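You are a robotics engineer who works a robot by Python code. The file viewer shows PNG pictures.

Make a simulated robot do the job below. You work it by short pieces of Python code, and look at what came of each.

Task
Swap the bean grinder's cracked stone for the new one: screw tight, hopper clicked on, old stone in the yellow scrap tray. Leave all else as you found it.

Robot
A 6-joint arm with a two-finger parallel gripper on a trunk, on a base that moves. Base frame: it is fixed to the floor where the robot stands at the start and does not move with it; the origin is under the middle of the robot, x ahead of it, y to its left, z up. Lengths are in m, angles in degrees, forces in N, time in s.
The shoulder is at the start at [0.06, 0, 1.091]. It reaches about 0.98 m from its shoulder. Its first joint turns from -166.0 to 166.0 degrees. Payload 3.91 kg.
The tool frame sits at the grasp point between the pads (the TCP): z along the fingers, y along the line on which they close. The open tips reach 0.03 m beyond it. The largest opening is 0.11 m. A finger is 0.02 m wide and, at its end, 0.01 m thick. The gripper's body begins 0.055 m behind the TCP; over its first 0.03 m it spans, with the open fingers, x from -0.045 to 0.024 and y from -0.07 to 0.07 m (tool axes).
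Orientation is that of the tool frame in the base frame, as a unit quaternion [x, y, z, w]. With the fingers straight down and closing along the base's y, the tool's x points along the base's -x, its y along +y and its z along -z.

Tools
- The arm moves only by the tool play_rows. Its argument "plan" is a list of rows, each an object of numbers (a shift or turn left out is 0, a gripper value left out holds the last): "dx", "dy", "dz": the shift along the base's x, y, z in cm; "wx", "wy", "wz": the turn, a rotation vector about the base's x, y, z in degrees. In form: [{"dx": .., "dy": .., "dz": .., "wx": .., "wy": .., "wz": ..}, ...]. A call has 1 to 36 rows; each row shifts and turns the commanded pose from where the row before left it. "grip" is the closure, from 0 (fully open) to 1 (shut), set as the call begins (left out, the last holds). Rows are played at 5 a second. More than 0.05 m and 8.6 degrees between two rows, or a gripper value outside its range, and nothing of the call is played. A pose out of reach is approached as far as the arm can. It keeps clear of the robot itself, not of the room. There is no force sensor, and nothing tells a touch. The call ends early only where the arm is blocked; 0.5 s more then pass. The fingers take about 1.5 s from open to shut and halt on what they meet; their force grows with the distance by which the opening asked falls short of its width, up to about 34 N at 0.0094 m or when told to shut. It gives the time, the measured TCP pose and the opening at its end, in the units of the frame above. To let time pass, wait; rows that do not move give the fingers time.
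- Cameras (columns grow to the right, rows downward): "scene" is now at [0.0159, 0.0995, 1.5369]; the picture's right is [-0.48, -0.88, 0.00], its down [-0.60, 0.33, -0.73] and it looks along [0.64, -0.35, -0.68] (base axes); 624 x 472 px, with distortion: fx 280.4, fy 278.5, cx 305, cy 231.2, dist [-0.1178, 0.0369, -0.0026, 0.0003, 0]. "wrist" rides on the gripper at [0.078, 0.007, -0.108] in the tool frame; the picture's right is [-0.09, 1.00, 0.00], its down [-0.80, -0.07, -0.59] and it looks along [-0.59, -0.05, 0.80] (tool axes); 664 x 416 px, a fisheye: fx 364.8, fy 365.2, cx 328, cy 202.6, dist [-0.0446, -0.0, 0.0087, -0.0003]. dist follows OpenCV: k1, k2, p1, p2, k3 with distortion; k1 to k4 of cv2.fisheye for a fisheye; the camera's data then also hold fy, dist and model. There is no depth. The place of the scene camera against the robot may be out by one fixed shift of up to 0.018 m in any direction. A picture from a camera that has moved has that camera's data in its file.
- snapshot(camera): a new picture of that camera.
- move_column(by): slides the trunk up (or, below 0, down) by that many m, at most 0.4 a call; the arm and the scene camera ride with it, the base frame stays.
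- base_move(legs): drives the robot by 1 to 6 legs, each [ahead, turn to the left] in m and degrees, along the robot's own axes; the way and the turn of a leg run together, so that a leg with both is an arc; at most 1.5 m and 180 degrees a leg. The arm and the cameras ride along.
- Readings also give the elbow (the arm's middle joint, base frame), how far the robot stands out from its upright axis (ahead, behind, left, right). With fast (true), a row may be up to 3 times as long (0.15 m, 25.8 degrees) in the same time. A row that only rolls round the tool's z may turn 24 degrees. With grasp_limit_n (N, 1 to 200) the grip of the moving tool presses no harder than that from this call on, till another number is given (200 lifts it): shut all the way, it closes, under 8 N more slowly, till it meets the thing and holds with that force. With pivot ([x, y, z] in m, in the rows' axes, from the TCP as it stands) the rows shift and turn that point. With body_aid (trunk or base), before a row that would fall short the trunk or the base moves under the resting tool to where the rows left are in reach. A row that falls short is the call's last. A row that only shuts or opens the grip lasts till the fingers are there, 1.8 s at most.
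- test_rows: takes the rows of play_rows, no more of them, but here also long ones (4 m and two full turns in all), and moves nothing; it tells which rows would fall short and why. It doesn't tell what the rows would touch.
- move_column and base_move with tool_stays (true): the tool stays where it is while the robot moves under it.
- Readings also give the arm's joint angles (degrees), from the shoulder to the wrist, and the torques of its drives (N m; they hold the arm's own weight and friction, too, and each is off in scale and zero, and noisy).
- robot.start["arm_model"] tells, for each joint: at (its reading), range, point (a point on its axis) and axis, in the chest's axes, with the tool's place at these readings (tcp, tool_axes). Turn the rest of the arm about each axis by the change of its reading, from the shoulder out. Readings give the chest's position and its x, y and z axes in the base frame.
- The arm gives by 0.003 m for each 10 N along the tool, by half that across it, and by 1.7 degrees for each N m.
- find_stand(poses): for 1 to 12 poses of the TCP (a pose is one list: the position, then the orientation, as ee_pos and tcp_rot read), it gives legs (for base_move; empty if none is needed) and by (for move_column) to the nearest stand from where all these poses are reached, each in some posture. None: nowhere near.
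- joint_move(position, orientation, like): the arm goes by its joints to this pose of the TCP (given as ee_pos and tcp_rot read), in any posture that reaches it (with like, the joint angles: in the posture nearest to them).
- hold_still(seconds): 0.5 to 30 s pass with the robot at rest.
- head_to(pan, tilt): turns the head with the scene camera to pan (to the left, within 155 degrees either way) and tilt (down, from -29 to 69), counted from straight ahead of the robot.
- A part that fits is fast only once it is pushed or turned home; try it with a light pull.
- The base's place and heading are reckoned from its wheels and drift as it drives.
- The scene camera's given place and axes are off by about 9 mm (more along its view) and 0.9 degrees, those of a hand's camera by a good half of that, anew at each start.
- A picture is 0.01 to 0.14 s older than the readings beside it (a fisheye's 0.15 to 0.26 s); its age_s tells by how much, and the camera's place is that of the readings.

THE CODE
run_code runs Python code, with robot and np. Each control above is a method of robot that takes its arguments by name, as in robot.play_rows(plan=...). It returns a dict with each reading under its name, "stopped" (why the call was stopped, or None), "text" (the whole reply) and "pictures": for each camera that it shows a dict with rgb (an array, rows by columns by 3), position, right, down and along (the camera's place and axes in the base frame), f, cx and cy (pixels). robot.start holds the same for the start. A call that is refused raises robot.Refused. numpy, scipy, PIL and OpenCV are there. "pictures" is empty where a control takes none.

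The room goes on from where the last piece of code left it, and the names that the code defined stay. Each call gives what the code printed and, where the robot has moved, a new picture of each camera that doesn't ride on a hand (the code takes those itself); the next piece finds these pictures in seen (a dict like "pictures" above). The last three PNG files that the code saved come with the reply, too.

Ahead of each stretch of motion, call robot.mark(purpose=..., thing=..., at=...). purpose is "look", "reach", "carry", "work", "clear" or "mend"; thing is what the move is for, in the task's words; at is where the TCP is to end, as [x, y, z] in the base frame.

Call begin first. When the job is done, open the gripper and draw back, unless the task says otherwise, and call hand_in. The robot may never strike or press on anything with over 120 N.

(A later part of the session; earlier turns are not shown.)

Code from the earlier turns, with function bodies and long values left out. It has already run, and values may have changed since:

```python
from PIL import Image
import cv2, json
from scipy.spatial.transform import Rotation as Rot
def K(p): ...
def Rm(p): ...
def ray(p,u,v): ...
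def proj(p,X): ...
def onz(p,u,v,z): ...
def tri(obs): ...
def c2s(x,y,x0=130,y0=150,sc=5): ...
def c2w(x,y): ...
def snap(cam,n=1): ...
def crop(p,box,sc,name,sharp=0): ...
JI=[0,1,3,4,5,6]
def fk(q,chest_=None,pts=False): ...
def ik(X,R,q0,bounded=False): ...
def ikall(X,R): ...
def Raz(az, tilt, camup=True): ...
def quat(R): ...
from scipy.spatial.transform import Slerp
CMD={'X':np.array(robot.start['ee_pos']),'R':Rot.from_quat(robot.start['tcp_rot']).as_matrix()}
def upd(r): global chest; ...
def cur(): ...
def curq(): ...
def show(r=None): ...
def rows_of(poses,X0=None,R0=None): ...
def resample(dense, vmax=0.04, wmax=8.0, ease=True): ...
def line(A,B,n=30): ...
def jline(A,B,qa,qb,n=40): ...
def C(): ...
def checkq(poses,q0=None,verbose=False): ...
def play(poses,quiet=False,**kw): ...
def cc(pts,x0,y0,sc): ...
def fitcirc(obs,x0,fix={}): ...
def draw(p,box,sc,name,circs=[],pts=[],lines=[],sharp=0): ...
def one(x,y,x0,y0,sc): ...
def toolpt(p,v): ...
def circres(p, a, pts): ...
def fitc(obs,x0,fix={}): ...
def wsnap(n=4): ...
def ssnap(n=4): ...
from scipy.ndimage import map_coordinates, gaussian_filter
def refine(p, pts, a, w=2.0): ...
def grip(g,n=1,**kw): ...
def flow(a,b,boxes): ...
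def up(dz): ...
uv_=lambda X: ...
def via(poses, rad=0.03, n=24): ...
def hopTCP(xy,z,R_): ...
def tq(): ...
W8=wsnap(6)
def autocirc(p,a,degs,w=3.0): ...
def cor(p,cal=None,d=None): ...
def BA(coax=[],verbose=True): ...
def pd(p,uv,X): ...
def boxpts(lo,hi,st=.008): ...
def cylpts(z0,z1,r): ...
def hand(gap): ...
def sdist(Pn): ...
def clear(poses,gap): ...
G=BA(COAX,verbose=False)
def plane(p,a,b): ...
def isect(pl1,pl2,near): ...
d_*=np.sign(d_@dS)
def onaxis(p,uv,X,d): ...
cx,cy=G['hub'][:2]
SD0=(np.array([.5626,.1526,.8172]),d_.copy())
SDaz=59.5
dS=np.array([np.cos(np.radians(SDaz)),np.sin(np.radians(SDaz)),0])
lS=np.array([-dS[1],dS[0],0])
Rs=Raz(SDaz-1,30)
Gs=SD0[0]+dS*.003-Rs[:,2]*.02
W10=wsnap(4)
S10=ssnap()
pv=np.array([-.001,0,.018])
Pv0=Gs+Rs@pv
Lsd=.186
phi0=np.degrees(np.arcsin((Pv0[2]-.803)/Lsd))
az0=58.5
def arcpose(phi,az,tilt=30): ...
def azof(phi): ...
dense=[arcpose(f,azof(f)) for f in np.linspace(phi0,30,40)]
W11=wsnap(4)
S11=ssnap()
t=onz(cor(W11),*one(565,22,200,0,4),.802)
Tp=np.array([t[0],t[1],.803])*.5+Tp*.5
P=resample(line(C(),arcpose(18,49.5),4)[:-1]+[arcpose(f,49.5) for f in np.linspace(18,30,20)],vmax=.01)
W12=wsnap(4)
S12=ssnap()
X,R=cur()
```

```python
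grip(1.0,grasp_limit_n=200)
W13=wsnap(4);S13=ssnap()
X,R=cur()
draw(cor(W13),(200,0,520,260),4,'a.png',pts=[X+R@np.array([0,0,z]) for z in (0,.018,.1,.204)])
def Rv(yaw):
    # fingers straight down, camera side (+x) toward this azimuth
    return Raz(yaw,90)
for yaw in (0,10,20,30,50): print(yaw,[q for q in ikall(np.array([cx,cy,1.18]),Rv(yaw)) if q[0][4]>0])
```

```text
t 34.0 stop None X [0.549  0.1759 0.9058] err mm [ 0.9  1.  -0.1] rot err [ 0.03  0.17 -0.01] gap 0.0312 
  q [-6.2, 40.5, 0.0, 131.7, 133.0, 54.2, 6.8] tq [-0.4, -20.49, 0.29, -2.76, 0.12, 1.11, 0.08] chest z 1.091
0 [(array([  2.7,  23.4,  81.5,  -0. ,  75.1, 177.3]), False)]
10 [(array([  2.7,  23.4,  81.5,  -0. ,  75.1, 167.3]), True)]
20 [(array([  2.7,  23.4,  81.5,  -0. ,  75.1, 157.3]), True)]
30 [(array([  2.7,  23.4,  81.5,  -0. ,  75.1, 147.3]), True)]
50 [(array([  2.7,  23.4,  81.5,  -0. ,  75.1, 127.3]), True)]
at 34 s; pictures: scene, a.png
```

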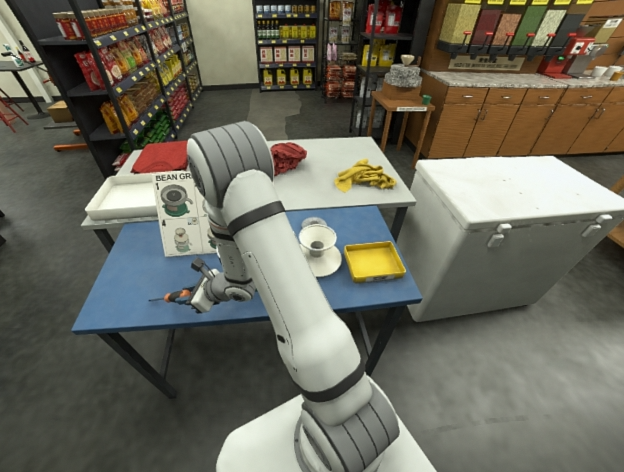

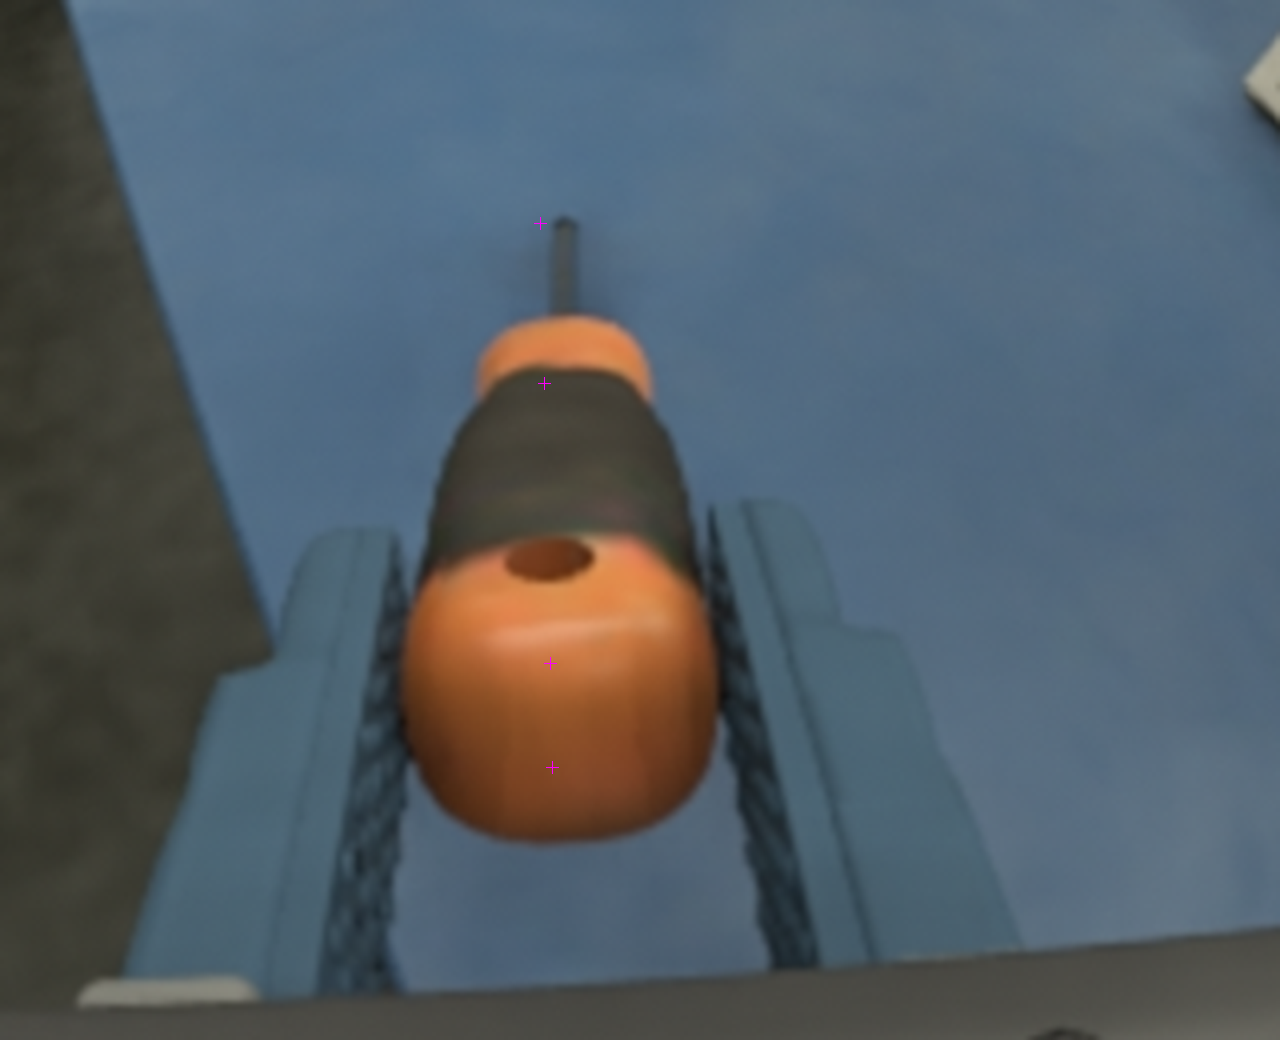

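```python
TIP=np.array([0,.004,.204])
def tippose(T,R_): return (np.array(T)-R_@TIP,R_)
def tipclear(poses):
    best={}
    for i,(X,R) in enumerate(poses):
        pp=np.linspace([0,0,.02],TIP,12)@R.T+X
        for o,d in sdist(pp).items():
            if d.min()<best.get(o,(9,))[0]: best[o]=(round(float(d.min()),4),i)
    print('tool',best)
E=tippose([cx,cy,.985],Rv(12))
M1=tippose([.655,.275,.87],Raz(49,38)); M2=tippose([.625,.06,1.0],Raz(30,78))
dense=via([C(),M1,M2,E],[.05,.06])
P=resample(dense,vmax=.035,wmax=7); Q=checkq(P,verbose=True); clear(P,.032); tipclear(P)
print(robot.test_rows(plan=rows_of(P))['text'])
```

```text
[0.5479 0.1725 0.9171] [ -6.  38. 132. 132.  52.   8.]
[0.5476 0.1682 0.9381] [ -6.  34. 133. 129.  48.  12.]
[0.5475 0.1607 0.9701] [ -5.  28. 133. 123.  41.  20.]
[0.5495 0.1501 1.0012] [ -5.  22. 131. 112.  34.  33.]
[0.5535 0.1365 1.0308] [ -5.  17. 129.  95.  29.  53.]
[0.5589 0.1207 1.0592] [ -4.  14. 125.  71.  26.  80.]
[0.5644 0.1049 1.0875] [ -4.  12. 120.  47.  29. 106.]
[0.5699 0.0891 1.1158] [ -3.  11. 114.  30.  35. 124.]
[0.5755 0.0732 1.1441] [ -3.  10. 108.  19.  44. 137.]
[0.5821 0.0557 1.1694] [ -3.  11. 102.  12.  53. 145.]
[0.5905 0.0365 1.1844] [ -2.  14.  96.   7.  60. 151.]
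[0.6    0.0167 1.1912] [ -0.  16.  90.   4.  67. 157.]
[ 0.61   -0.0032  1.1919] [  1.  20.  85.   2.  72. 161.]
[ 0.6168 -0.0161  1.1901] [  2.  22.  82.   1.  75. 164.]
[ 0.6204 -0.0231  1.189 ] [  2.  23.  81.  -0.  76. 166.]
n 15 joint margin 6.3 ik err 0.0 max step [ 1.4  6.2  6.6 24.4  8.9 26.9] end [  2.3  23.   80.6  -0.   76.4 165.7]
{'table': (0.0941, 'fing', 0), 'grinder': (0.0353, 'palm', 1), 'hopper': (0.2456, 'wrist', 0), 'card': (0.2449, 'fing', 0)}
tool {'table': (0.0131, 0), 'grinder': (0.0389, 10), 'hopper': (0.1871, 14), 'card': (0.1811, 0)}
every row is in reach
at 34 s; pictures: scene
```

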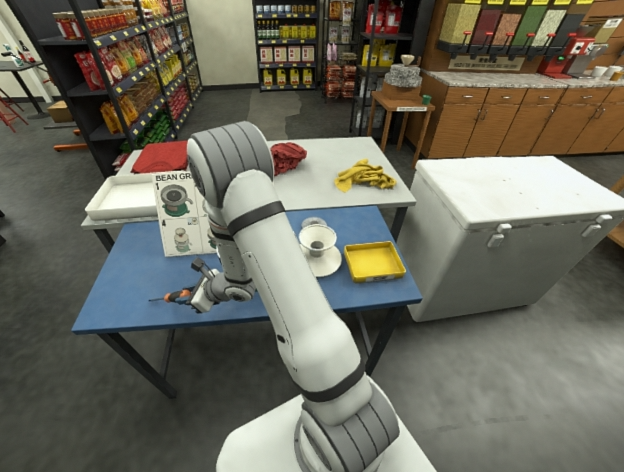

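```python
def resample(dense,vmax=.04,wmax=8.0,ease=True,jmax=None):
    s=[0]; dq=np.zeros(len(dense))
    if jmax:
        q=curq();Qs=[]
        for X,R in dense: q=ik(X,R,q)[0];Qs.append(q)
        dq[1:]=np.abs(np.diff(np.array(Qs),axis=0)).max(1)/jmax
    for i,((a,A),(b,B)) in enumerate(zip(dense[:-1],dense[1:])):
        s.append(s[-1]+max(np.linalg.norm(b-a)/vmax,np.degrees(Rot.from_matrix(B@A.T).magnitude())/wmax,dq[i+1],1e-9))
    s=np.array(s);L=s[-1]
    if ease and L>2: w=np.r_[.35,.65,np.ones(int(np.ceil(L-2.0))),.65,.35]
    else: w=np.ones(max(1,int(np.ceil(L))))
    t=np.minimum(np.cumsum(w)/w.sum()*L,L)
    Xs=np.array([d[0] for d in dense]); sl=Slerp(s,Rot.from_matrix(np.array([d[1] for d in dense])))
    return [(np.array([np.interp(u,s,Xs[:,k]) for k in range(3)]),sl(u).as_matrix()) for u in t]
P=resample(dense,vmax=.035,wmax=7,jmax=12); Q=checkq(P)
robot.mark(purpose='carry',thing='screwdriver',at=E[0].tolist())
r=play(P)
W14=wsnap(6);S14=ssnap()
X,R=cur()
draw(cor(W14),(260,0,420,140),8,'a.png',pts=[X+R@TIP,[cx,cy,.956]],circs=[G['hub']]);crop(W14,(0,0,664,416),2,'b.png')
draw(cor(S14),(200,130,300,280),7,'c.png',pts=[X+R@TIP])
```

```text
n 19 joint margin 6.3 ik err 0.0 max step [ 1.4  6.3  6.7 10.6  9.1 11.5] end [  2.3  23.   80.6  -0.   76.4 165.7]
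t 38.3 stop None X [ 0.6197 -0.0222  1.1883] err mm [-0.7  0.9 -0.7] rot err [-0.1  -0.13 -0.07] gap 0.0242 
  q [2.3, 23.2, 0.0, 80.5, 0.0, 76.1, 165.8] tq [0.02, -20.76, 0.32, -8.69, -0.05, -0.24, 0.04] chest z 1.091
at 38 s; pictures: scene, a.png, b.png, c.png
```

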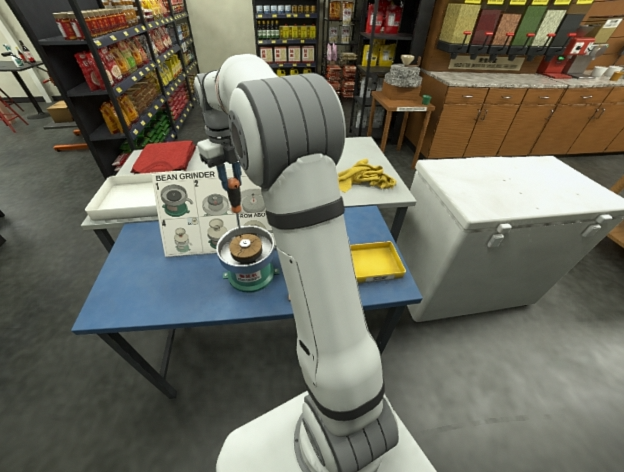

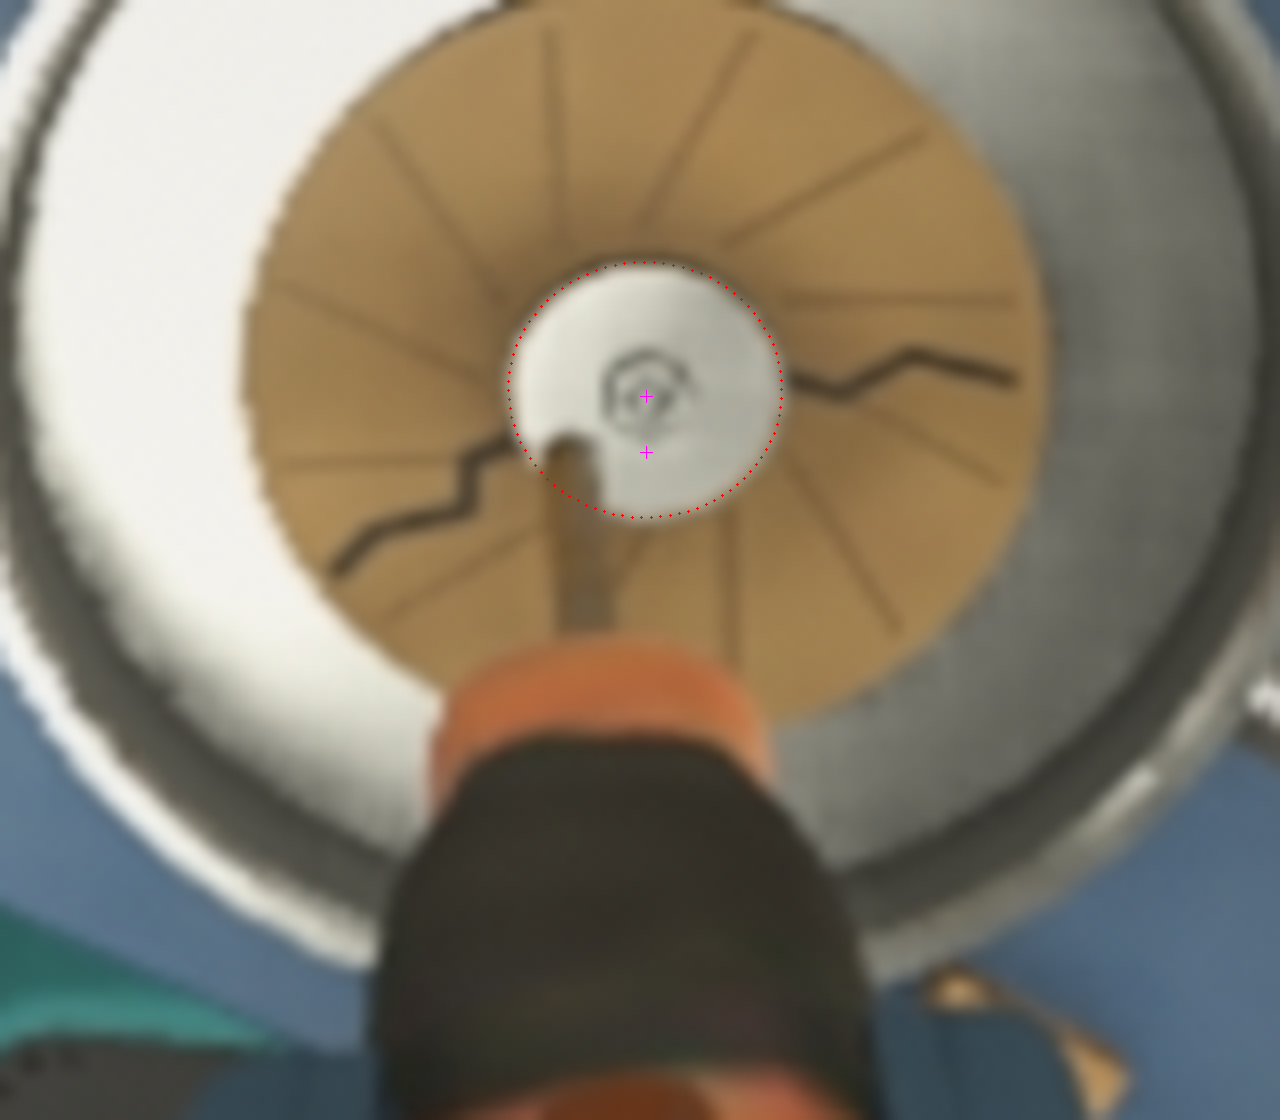

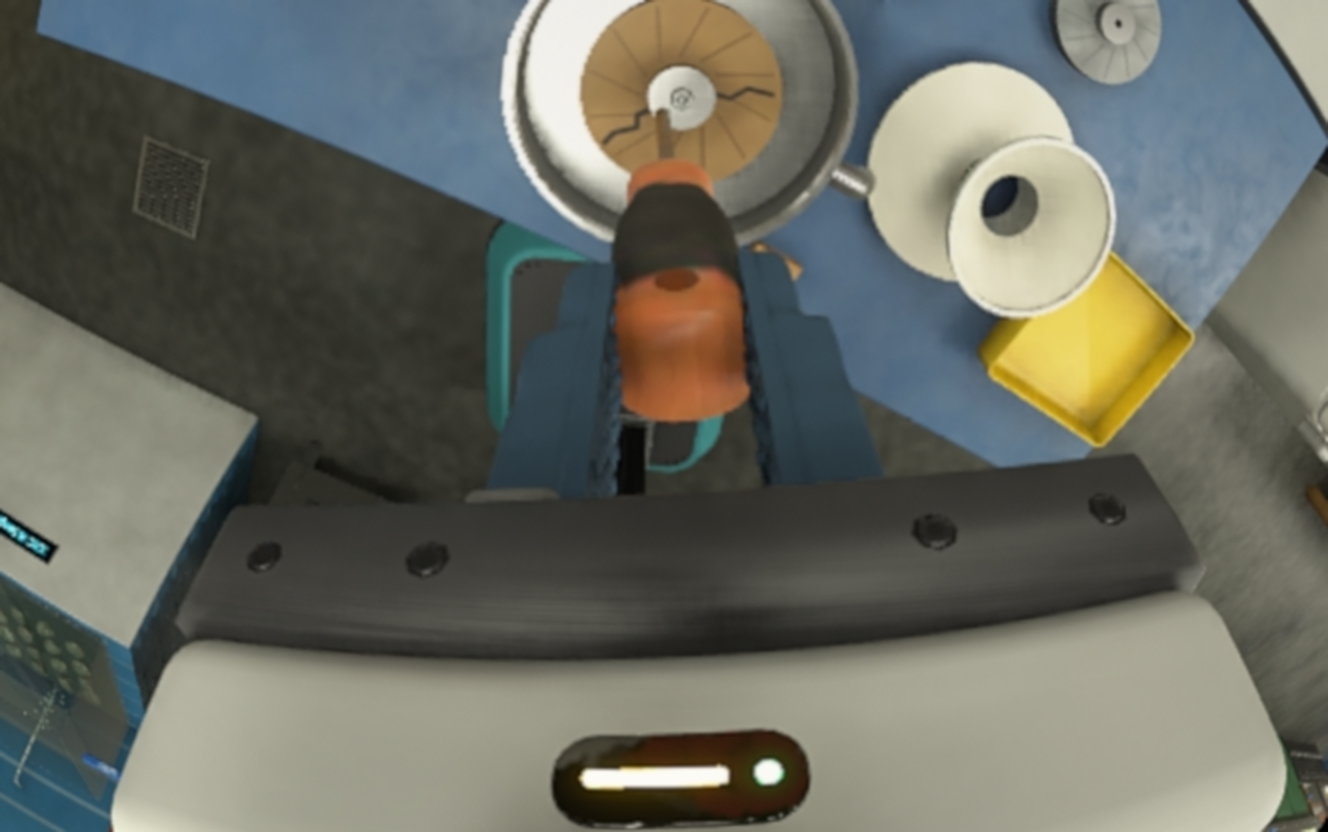

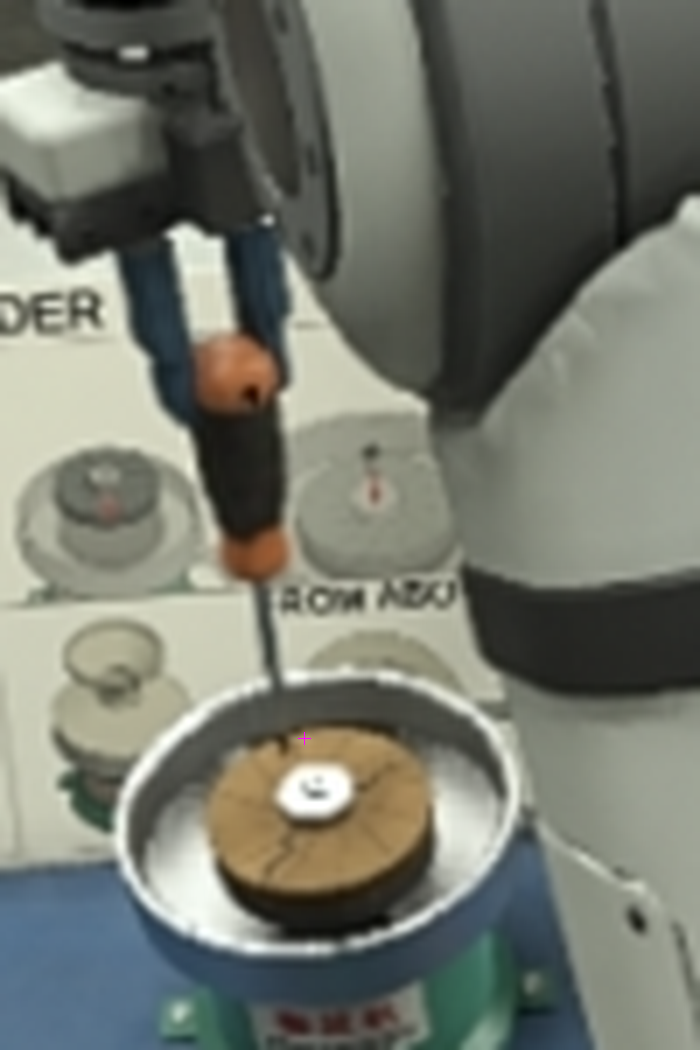

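```python
crop(W14,(240,0,440,260),4,'a.png'); crop(W13,(240,0,440,260),4,'b.png')
Image.fromarray(np.hstack([np.array(Image.open('b.png')),np.array(Image.open('a.png'))])).save('a.png')
X,R=cur()
t=tri([(cor(W14),*one(570,440,260,0,8)),(cor(S14),*one(286,750,200,130,7))]);print(t,R.T@(t[0]-X))
b=tri([(cor(W14),*c2w(683,345)),(cor(S14),*one(235,373,200,130,7))]);print(b,R.T@(b[0]-X))
c_=tri([(cor(W14),*one(602,745,260,0,8)),(cor(S14),*one(255,552,200,130,7))]);print(c_,R.T@(c_[0]-X))
crop(S14,(205,150,265,250),10,'b.png',.5)
```

```text
(array([ 0.6206, -0.018 ,  0.9813]), [np.float64(0.0002232682457918269), np.float64(0.00022326824579181818)]) [ 0.0014 -0.0044  0.207 ]
(array([ 0.6166, -0.0245,  1.1701]), [np.float64(0.0008012345261624502), np.float64(0.0008012345261623748)]) [-0.0036  0.0015  0.0182]
(array([ 0.6213, -0.0211,  1.0864]), [np.float64(0.00016271324895380065), np.float64(0.00016271324895377427)]) [ 0.0016 -0.001   0.1019]
at 38 s; pictures: a.png, b.png
```

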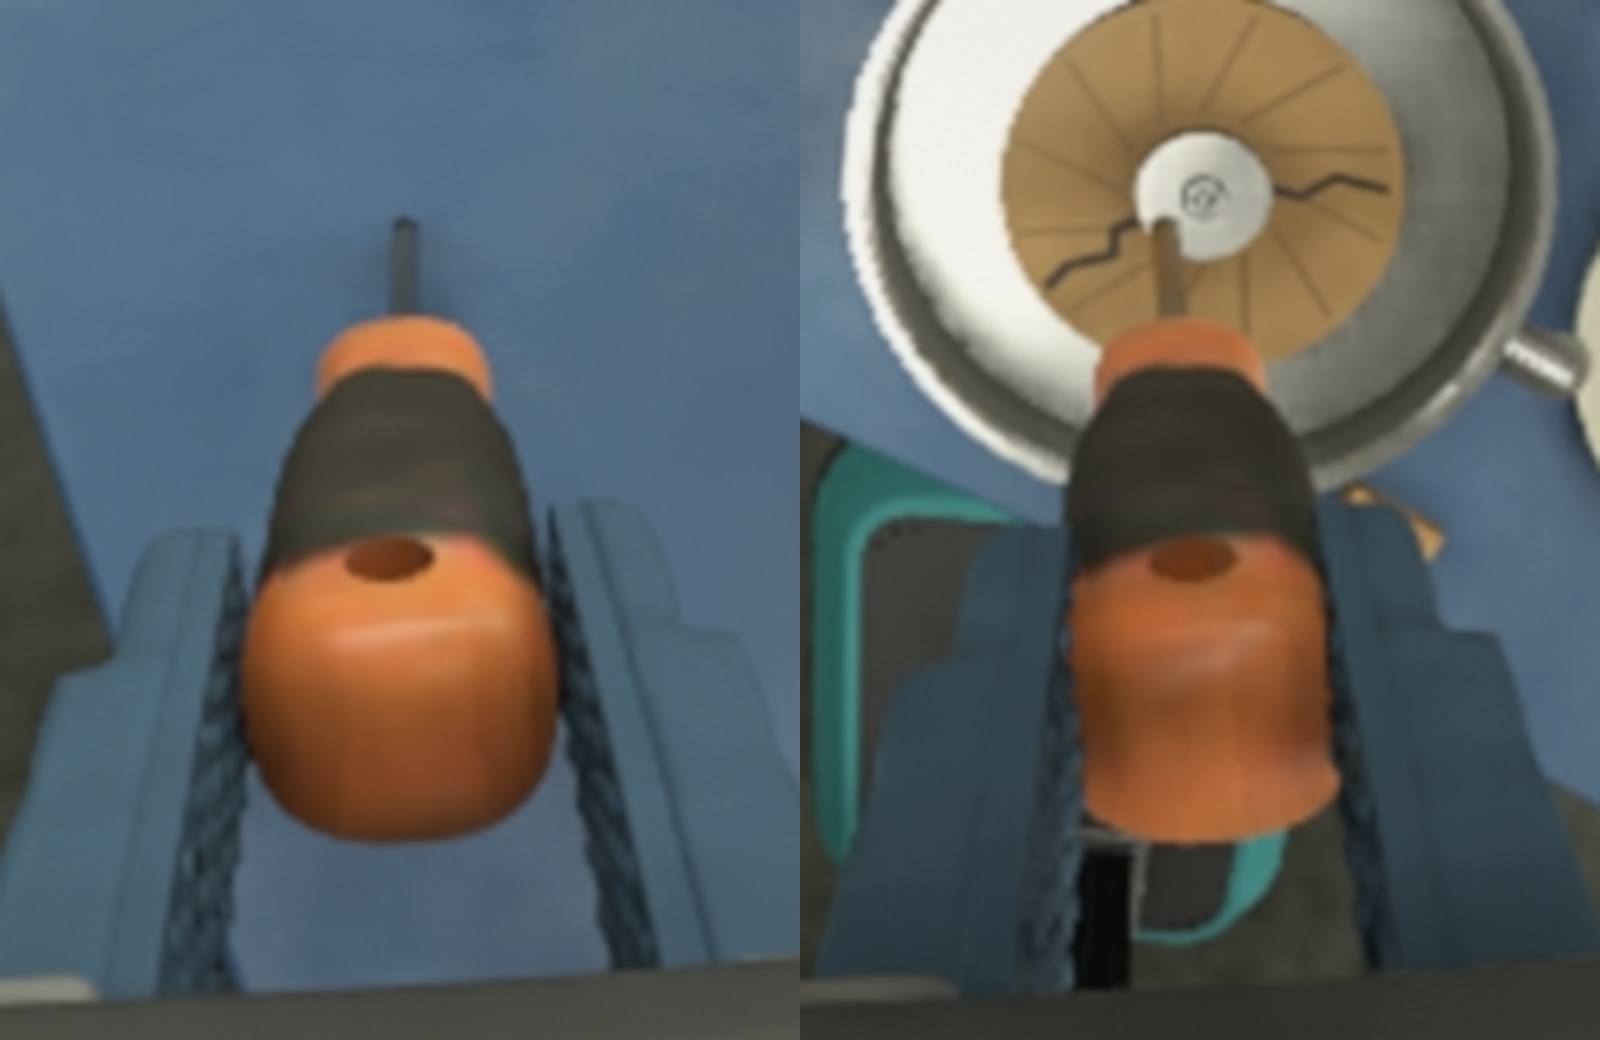

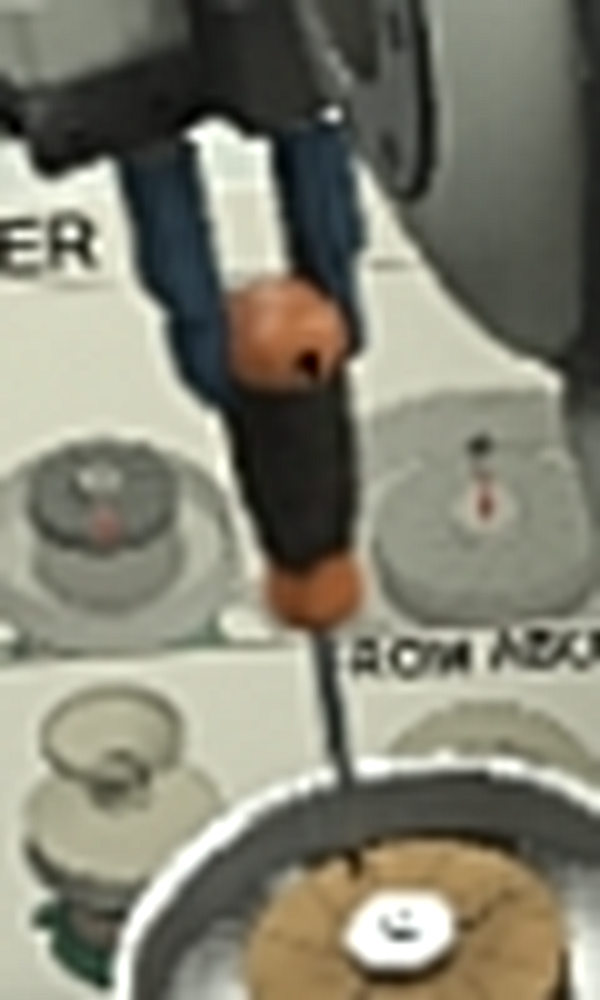

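```python
TIP=np.array([.0006,-.0044,.207]); BULB=np.array([-.001,.001,.018])
def Aal():
    a=TIP-BULB;a/=np.linalg.norm(a); w=np.cross(a,[0,0,1.]); return Rot.from_rotvec(w/np.linalg.norm(w)*np.arcsin(np.linalg.norm(w))).as_matrix()
def spose(T,yaw):
    R_=Rv(yaw)@Aal(); return (np.array(T)-R_@TIP,R_)
print(onz(cor(W14),*one(647,395,260,0,8),.9565),onz(cor(W8),*one(484,500,291,114,10),.9565))
SC=np.array([cx,cy,.9565]); YAW=12.
E=spose(SC+[0,0,.004],YAW)
robot.mark(purpose='reach',thing='screw',at=spose(SC,YAW)[0].tolist())
r=play(resample(line(C(),E),vmax=.008))
def look(n=6,name='a.png',T=None):
    w=wsnap(n);s=ssnap(n); X,R=cur()
    crop(w,(310,25,370,85),12,'t1.png'); u=np.round(proj(cor(s),X+R@TIP)[0]).astype(int); crop(s,(u[0]-18,u[1]-22,u[0]+18,u[1]+14),20,'t2.png')
    Image.fromarray(np.hstack([np.array(Image.open('t1.png')),np.array(Image.open('t2.png'))])).save(name)
    import os; os.remove('t1.png');os.remove('t2.png'); return w,s
W15,S15=look()
X,R=cur();print(proj(cor(W15),[X+R@TIP,SC]))
```

```text
[ 0.6215 -0.0271  0.9565] [ 0.6211 -0.0272  0.9565]
t 39.6 stop None X [ 0.6232 -0.0248  1.167 ] err mm [ 1.1  0.5 -0.5] rot err [-0.16  0.02 -0.05] gap 0.0242 
  q [1.9, 24.0, 0.0, 82.5, -1.9, 73.6, 166.6] tq [-0.56, -21.42, 0.47, -8.74, -0.08, -0.04, 0.12] chest z 1.091
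[[330.1614  53.533 ]
 [329.7882  53.7646]]
at 40 s; pictures: scene, a.png
```

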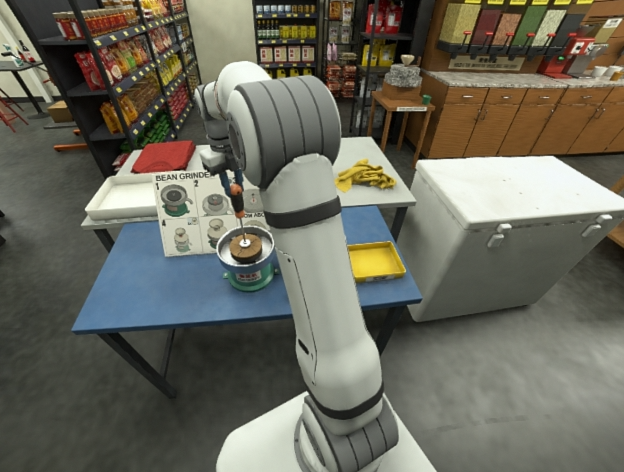

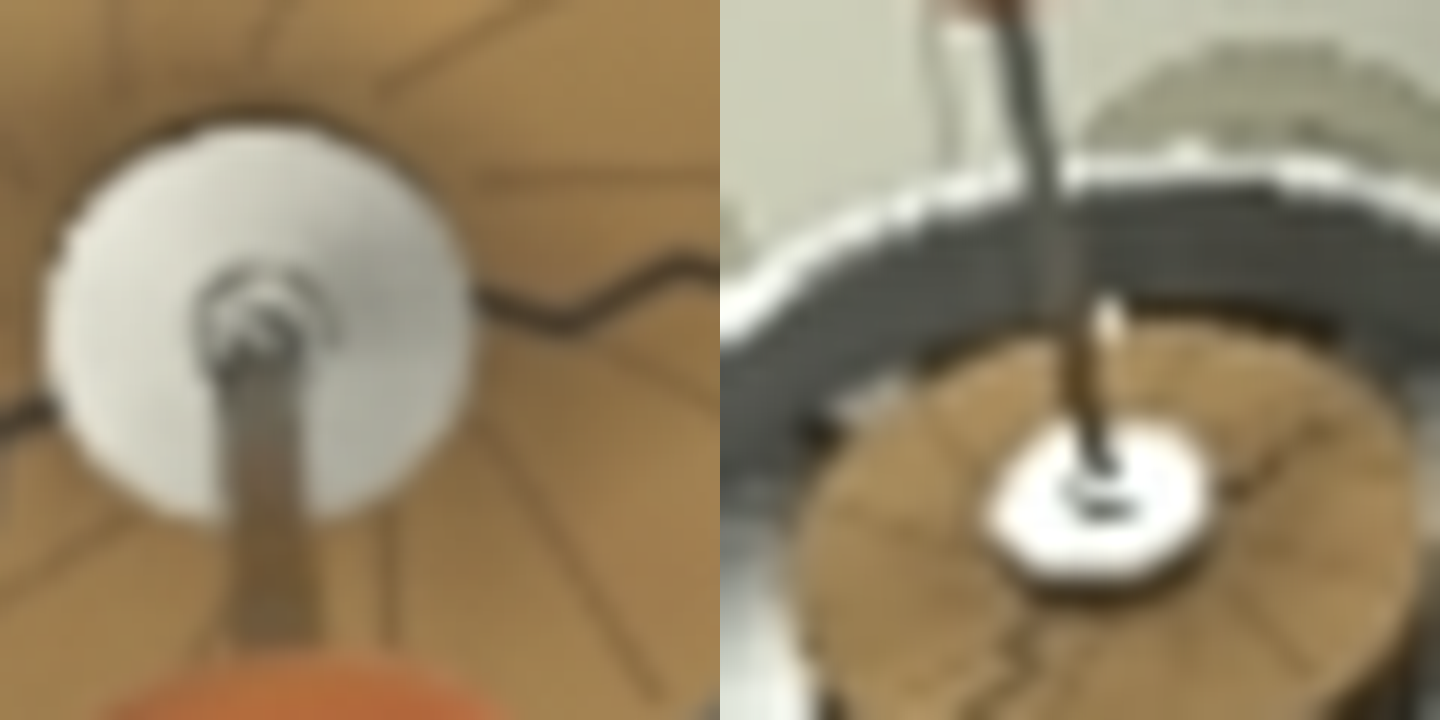

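```python
Rw=Rv(YAW); SCe=SC+Rw[:,0]*.0011+Rw[:,1]*.0004
def tqavg(n=4):
    return np.mean([np.array(robot.snapshot(camera='wrist')['joint torques'])[JI] for i in range(n)],0)
try: print(tqavg(1),tqavg(1))
except Exception as e: print('no tq',e)
dz=.001
r=play([spose(SCe+[0,0,.003],YAW),spose(SCe+[0,0,dz],YAW)]); t0=tqavg(6)
for i in range(6):
    dz-=.0015; r=play([spose(SCe+[0,0,dz],YAW)],quiet=True); t=tqavg(6); print(round(dz,4),np.round(t-t0,2),np.round((cur()[0]-CMD['X'])*1000,1))
    if (t-t0)[1]>2.0: break
W16,S16=look()
```

```text
no tq 'joint torques'
t 40.2 stop None X [ 0.623  -0.0253  1.1647] err mm [-0.2  0.1  0.2] rot err [-0.16  0.02 -0.05] gap 0.0242 
  q [1.9, 24.2, 0.0, 82.7, -1.9, 73.2, 166.7] tq [-0.2, -20.78, 0.32, -8.33, -0.08, -0.02, 0.06] chest z 1.091
Traceback (most recent call last):
  File "code37", line 8, in <module>
    r=play([spose(SCe+[0,0,.003],YAW),spose(SCe+[0,0,dz],YAW)]); t0=tqavg(6)
                                                                    ~~~~~^^^
  File "code37", line 4, in tqavg
    return np.mean([np.array(robot.snapshot(camera='wrist')['joint torques'])[JI] for i in range(n)],0)
                             ~~~~~~~~~~~~~~~~~~~~~~~~~~~~~~^^^^^^^^^^^^^^^^^
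KeyError: 'joint torques'
at 40 s; pictures: scene
```

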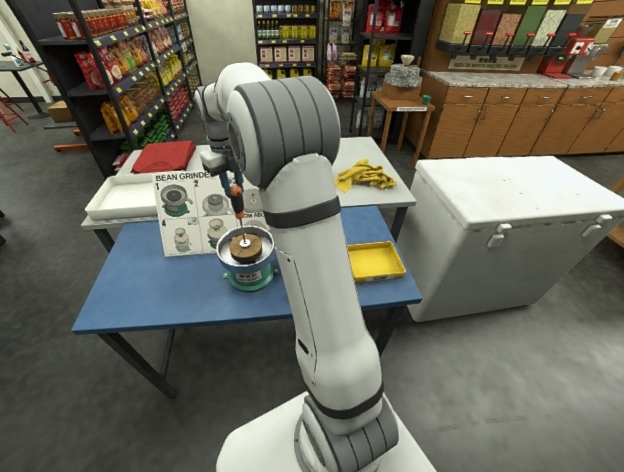

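```python
T0=np.array([-.3,-21.0,-8.55,-.08,-.05,.08])
def Fz(): 
    t=tq()-T0; return round(float((t[1]/.56+t[2]/.36)/2),1)
for i in range(6):
    dz-=.002; r=play([spose(SCe+[0,0,dz],YAW)],quiet=True); print(round(dz,4),np.round(tq()-T0,2),'F',Fz(),np.round((cur()[0]-CMD['X'])*1000,1))
    if Fz()>3.0: break
W16,S16=look()
```

```text
-0.001 [-0.22  1.68  1.53 -0.06 -0.34  0.02] F 3.6 [-0.1  0.1  2.2]
at 41 s; pictures: scene, a.png
```

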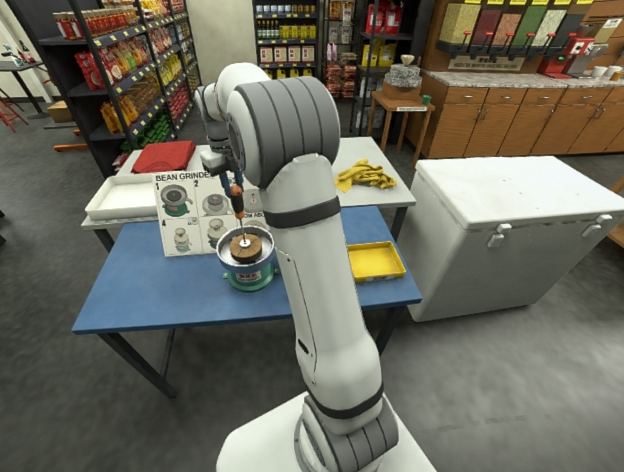

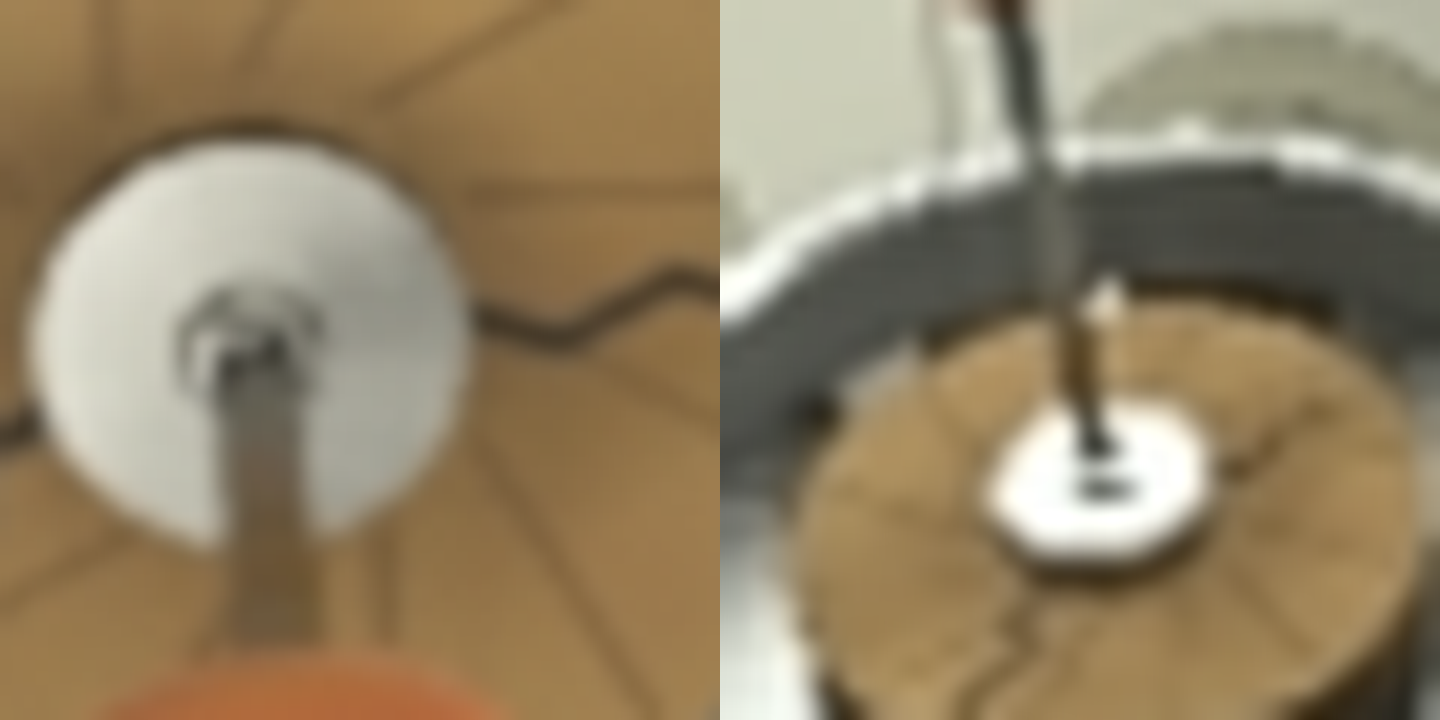

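```python
def turn(yaw1,dz1,step=7.5,quiet=True,**kw):
    global YAW,dz
    n=max(1,int(np.ceil(abs(yaw1-YAW)/step))); P=[spose(SCe+[0,0,dz+(dz1-dz)*u],YAW+(yaw1-YAW)*u) for u in np.arange(1,n+1)/n]
    r=play(P,quiet=True,**kw); YAW,dz=yaw1,dz1
    X,R=cur(); print('yaw',round(YAW),'dz',round(dz,4),'tq',np.round(tq()-T0,2),'F',Fz(),'err',np.round((X-CMD['X'])*1000,1),np.round(np.degrees(Rot.from_matrix(R@CMD['R'].T).as_rotvec()),2),'gap',r['finger_gap'],'j7',curq()[5],'t',r['clock'])
    return r
robot.mark(purpose='work',thing='screw',at=spose(SCe,100)[0].tolist())
for y in (34,56,78,100):
    turn(y,-.003)
    if Fz()<3: break
W17,S17=look()
```

```text
yaw 34 dz -0.003 tq [-0.19  4.26  2.41  0.05 -0.06  0.  ] F 7.2 err [ 0.1 -0.1  4.2] [ 0.09  0.04 -0.03] gap 0.0242 j7 144.6 t 41.7
yaw 56 dz -0.003 tq [ 0.43  4.42  2.04 -0.01 -0.63  0.02] F 6.8 err [0.3 1.2 2.9] [0.06 0.29 0.05] gap 0.0242 j7 122.3 t 42.7
yaw 78 dz -0.003 tq [-0.39  2.99  2.52  0.12 -0.2  -0.04] F 6.2 err [0.5 0.4 2.8] [-0.12  0.29 -0.34] gap 0.0242 j7 100.5 t 43.6
yaw 100 dz -0.003 tq [-0.3   2.75  2.54  0.09 -0.21 -0.01] F 6.0 err [0.8 0.8 2.8] [-0.16  0.2  -0.35] gap 0.0242 j7 78.0 t 44.6
at 45 s; pictures: scene, a.png
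```

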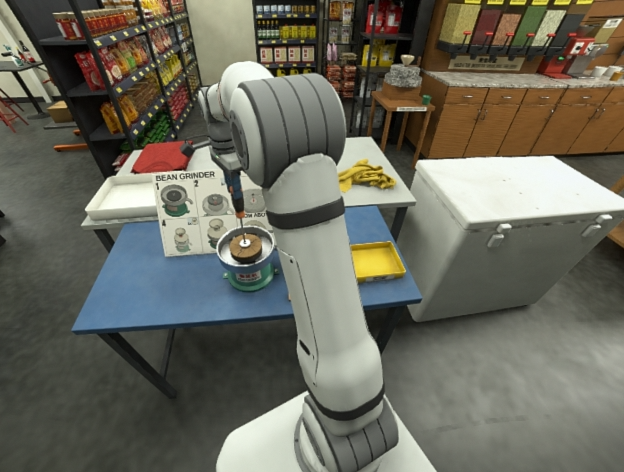

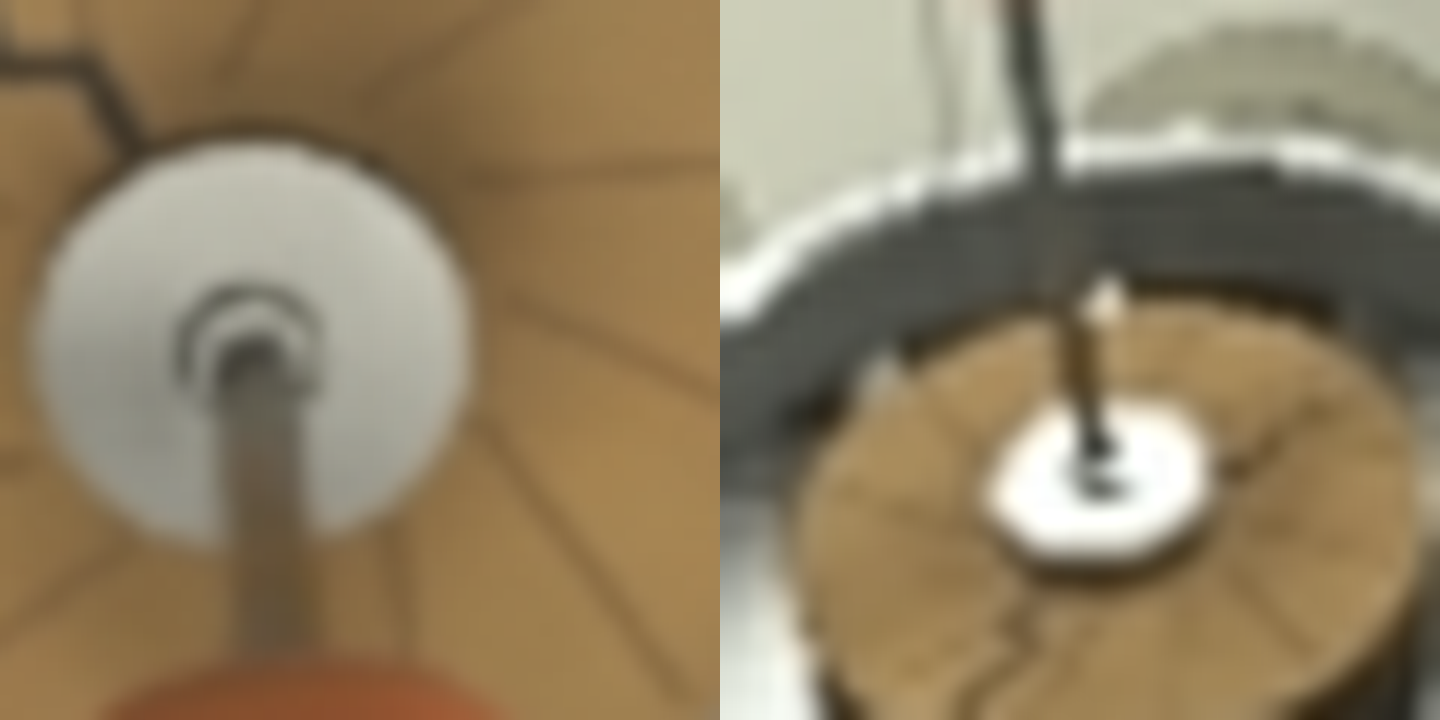

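```python
robot.mark(purpose='work',thing='screw',at=spose(SCe,345)[0].tolist())
turn(160,-.0045,step=8.4)
turn(250,-.0045,step=8.4)
W18,S18=look(name='b.png')
turn(345,-.0045,step=8.4)
W19,S19=look()
```

```text
yaw 160 dz -0.0045 tq [ 0.35  6.    3.53  0.21 -0.47 -0.02] F 10.3 err [-0.3  2.2  4.2] [-0.36  0.14 -0.04] gap 0.0242 j7 16.6 t 46.7
yaw 250 dz -0.0045 tq [-0.39  5.45  4.3   0.38 -0.68 -0.05] F 10.8 err [-0.   0.8  4.9] [-0.16  0.21 -0.2 ] gap 0.0242 j7 -73.3 t 49.2
yaw 345 dz -0.0045 tq [-0.25  5.63  4.1   0.34 -0.64 -0.04] F 10.7 err [1.7 0.4 4.1] [-0.13  0.24 -0.18] gap 0.0242 j7 -166.4 t 52.2
at 52 s; pictures: scene, b.png, a.png
```

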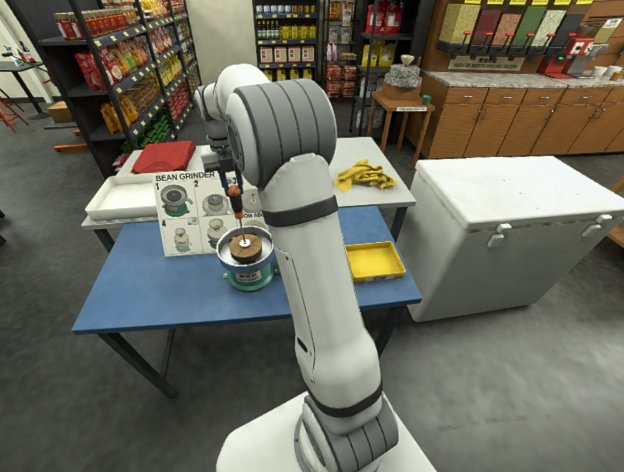

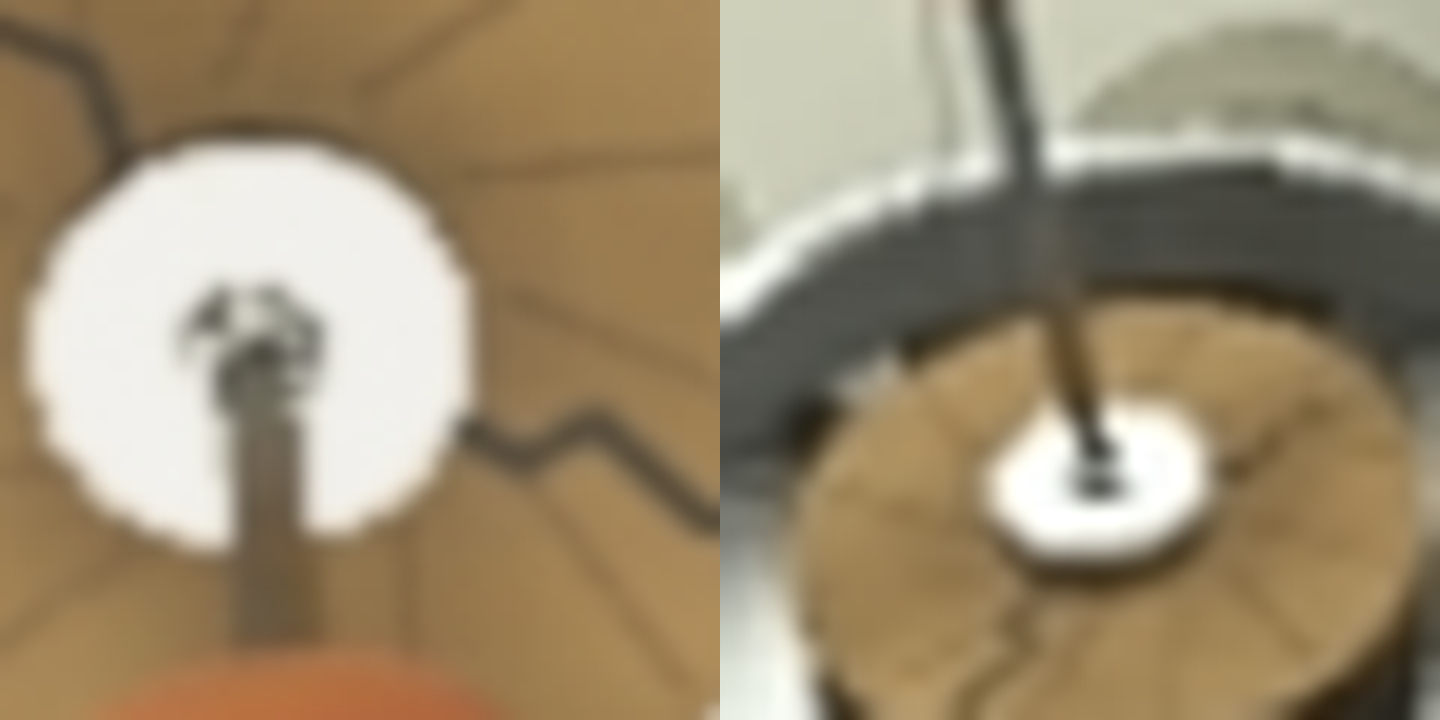

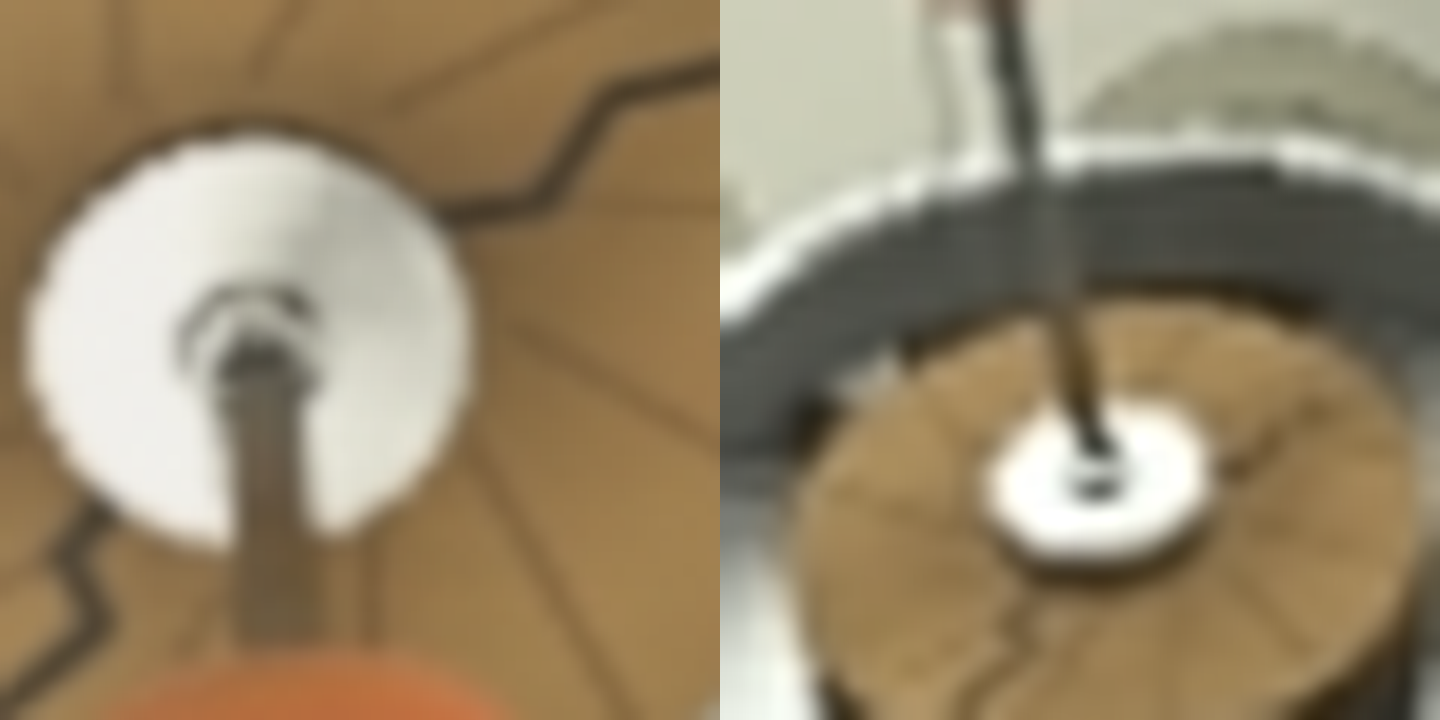

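```python
def rectify(p,z,half=.056,res=.00025,c=None):
    c=(cx,cy) if c is None else c
    g=np.arange(-half,half,res); Xg,Yg=np.meshgrid(g,g); Pn=np.c_[c[0]-Yg.ravel(),c[1]-Xg.ravel(),np.full(Xg.size,z)]
    uv=proj(cor(p),Pn).reshape(len(g),len(g),2).astype(np.float32)
    return cv2.remap(p['rgb'],uv[...,0],uv[...,1],cv2.INTER_CUBIC),uv
def stonefit(p,z=.9422):
    # radius of the stone's outline when laid on the plane z -> camera height
    q=cor(p); a=[cx,cy,z,.0494]
    for it in range(2):
        th=np.radians(np.arange(0,360,3)); uv=proj(q,np.c_[a[0]+a[3]*np.cos(th),a[1]+a[3]*np.sin(th),np.full(len(th),z)])
        ok=(uv[:,1]>5)&~((uv[:,1]>70)&(np.abs(uv[:,0]-336)<36))
        g=p['rgb'].astype(float); ch=(g[...,0]-g[...,2])/(g.sum(2)+30); c0=proj(q,a[:3])[0]; pts=[]
        for u in uv[ok]:
            n=(u-c0)/np.linalg.norm(u-c0); s=np.arange(-4,4.01,.1); xy=u+s[:,None]*n
            pr=map_coordinates(g[...,0]-g[...,2],[xy[:,1],xy[:,0]],order=1); lo,hi=pr[-10:].mean(),pr[:10].mean()
            pts.append(u+n*(-4+.1*np.clip((pr-lo)/(hi-lo),0,1).sum()))
        a,rms=fitc([(p,pts)],a,{'z':z})
    h=(q['position'][2]-z)*.0494/a[3]; return a,rms,h
for n,p in [('15',W15),('16',W16),('17',W17),('18',W18),('19',W19)]:
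    a,rms,h=stonefit(p); print(n,a,rms,'cam height mm',round(h*1000,2),'reading',round((cor(p)['position'][2]-.9422)*1000,2))
Image.fromarray(np.hstack([rectify(p,.9565,.012,.00008)[0] for p in (W8,W14,W15,W19)])).save('a.png')
```

```text
15 [ 0.6219 -0.0284  0.9422  0.0494] 0.18 cam height mm 333.07 reading 332.82
16 [ 0.6223 -0.0274  0.9422  0.0494] 0.21 cam height mm 329.21 reading 328.92
17 [ 0.6226 -0.0295  0.9422  0.0495] 0.16 cam height mm 327.96 reading 328.56
18 [ 0.6238 -0.0274  0.9422  0.0493] 0.22 cam height mm 330.34 reading 329.71
19 [ 0.6224 -0.0269  0.9422  0.0496] 0.17 cam height mm 329.0 reading 330.54
at 52 s; pictures: a.png
```

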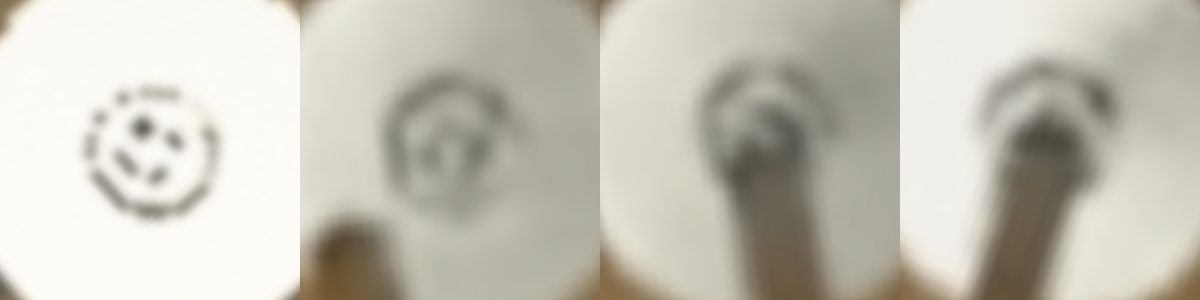

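```python
r=play(resample(line(C(),spose(SCe+[0,0,.022],YAW)),vmax=.008)); dz=.022
W20,S20=look(8)
Image.fromarray(np.hstack([rectify(p,.9565,.012,.00006)[0] for p in (W8,W14,W20)])).save('b.png')
```

```text
t 53.8 stop None X [ 0.6259 -0.0257  1.1852] err mm [ 2.   0.3 -0.3] rot err [ 0.1   0.21 -0.06] gap 0.0242 
  q [2.1, 24.5, 0.0, 78.9, -1.4, 77.5, -166.6] tq [-0.71, -21.99, 0.41, -8.16, -0.06, -0.11, 0.12] chest z 1.0918
at 54 s; pictures: scene, a.png, b.png
```

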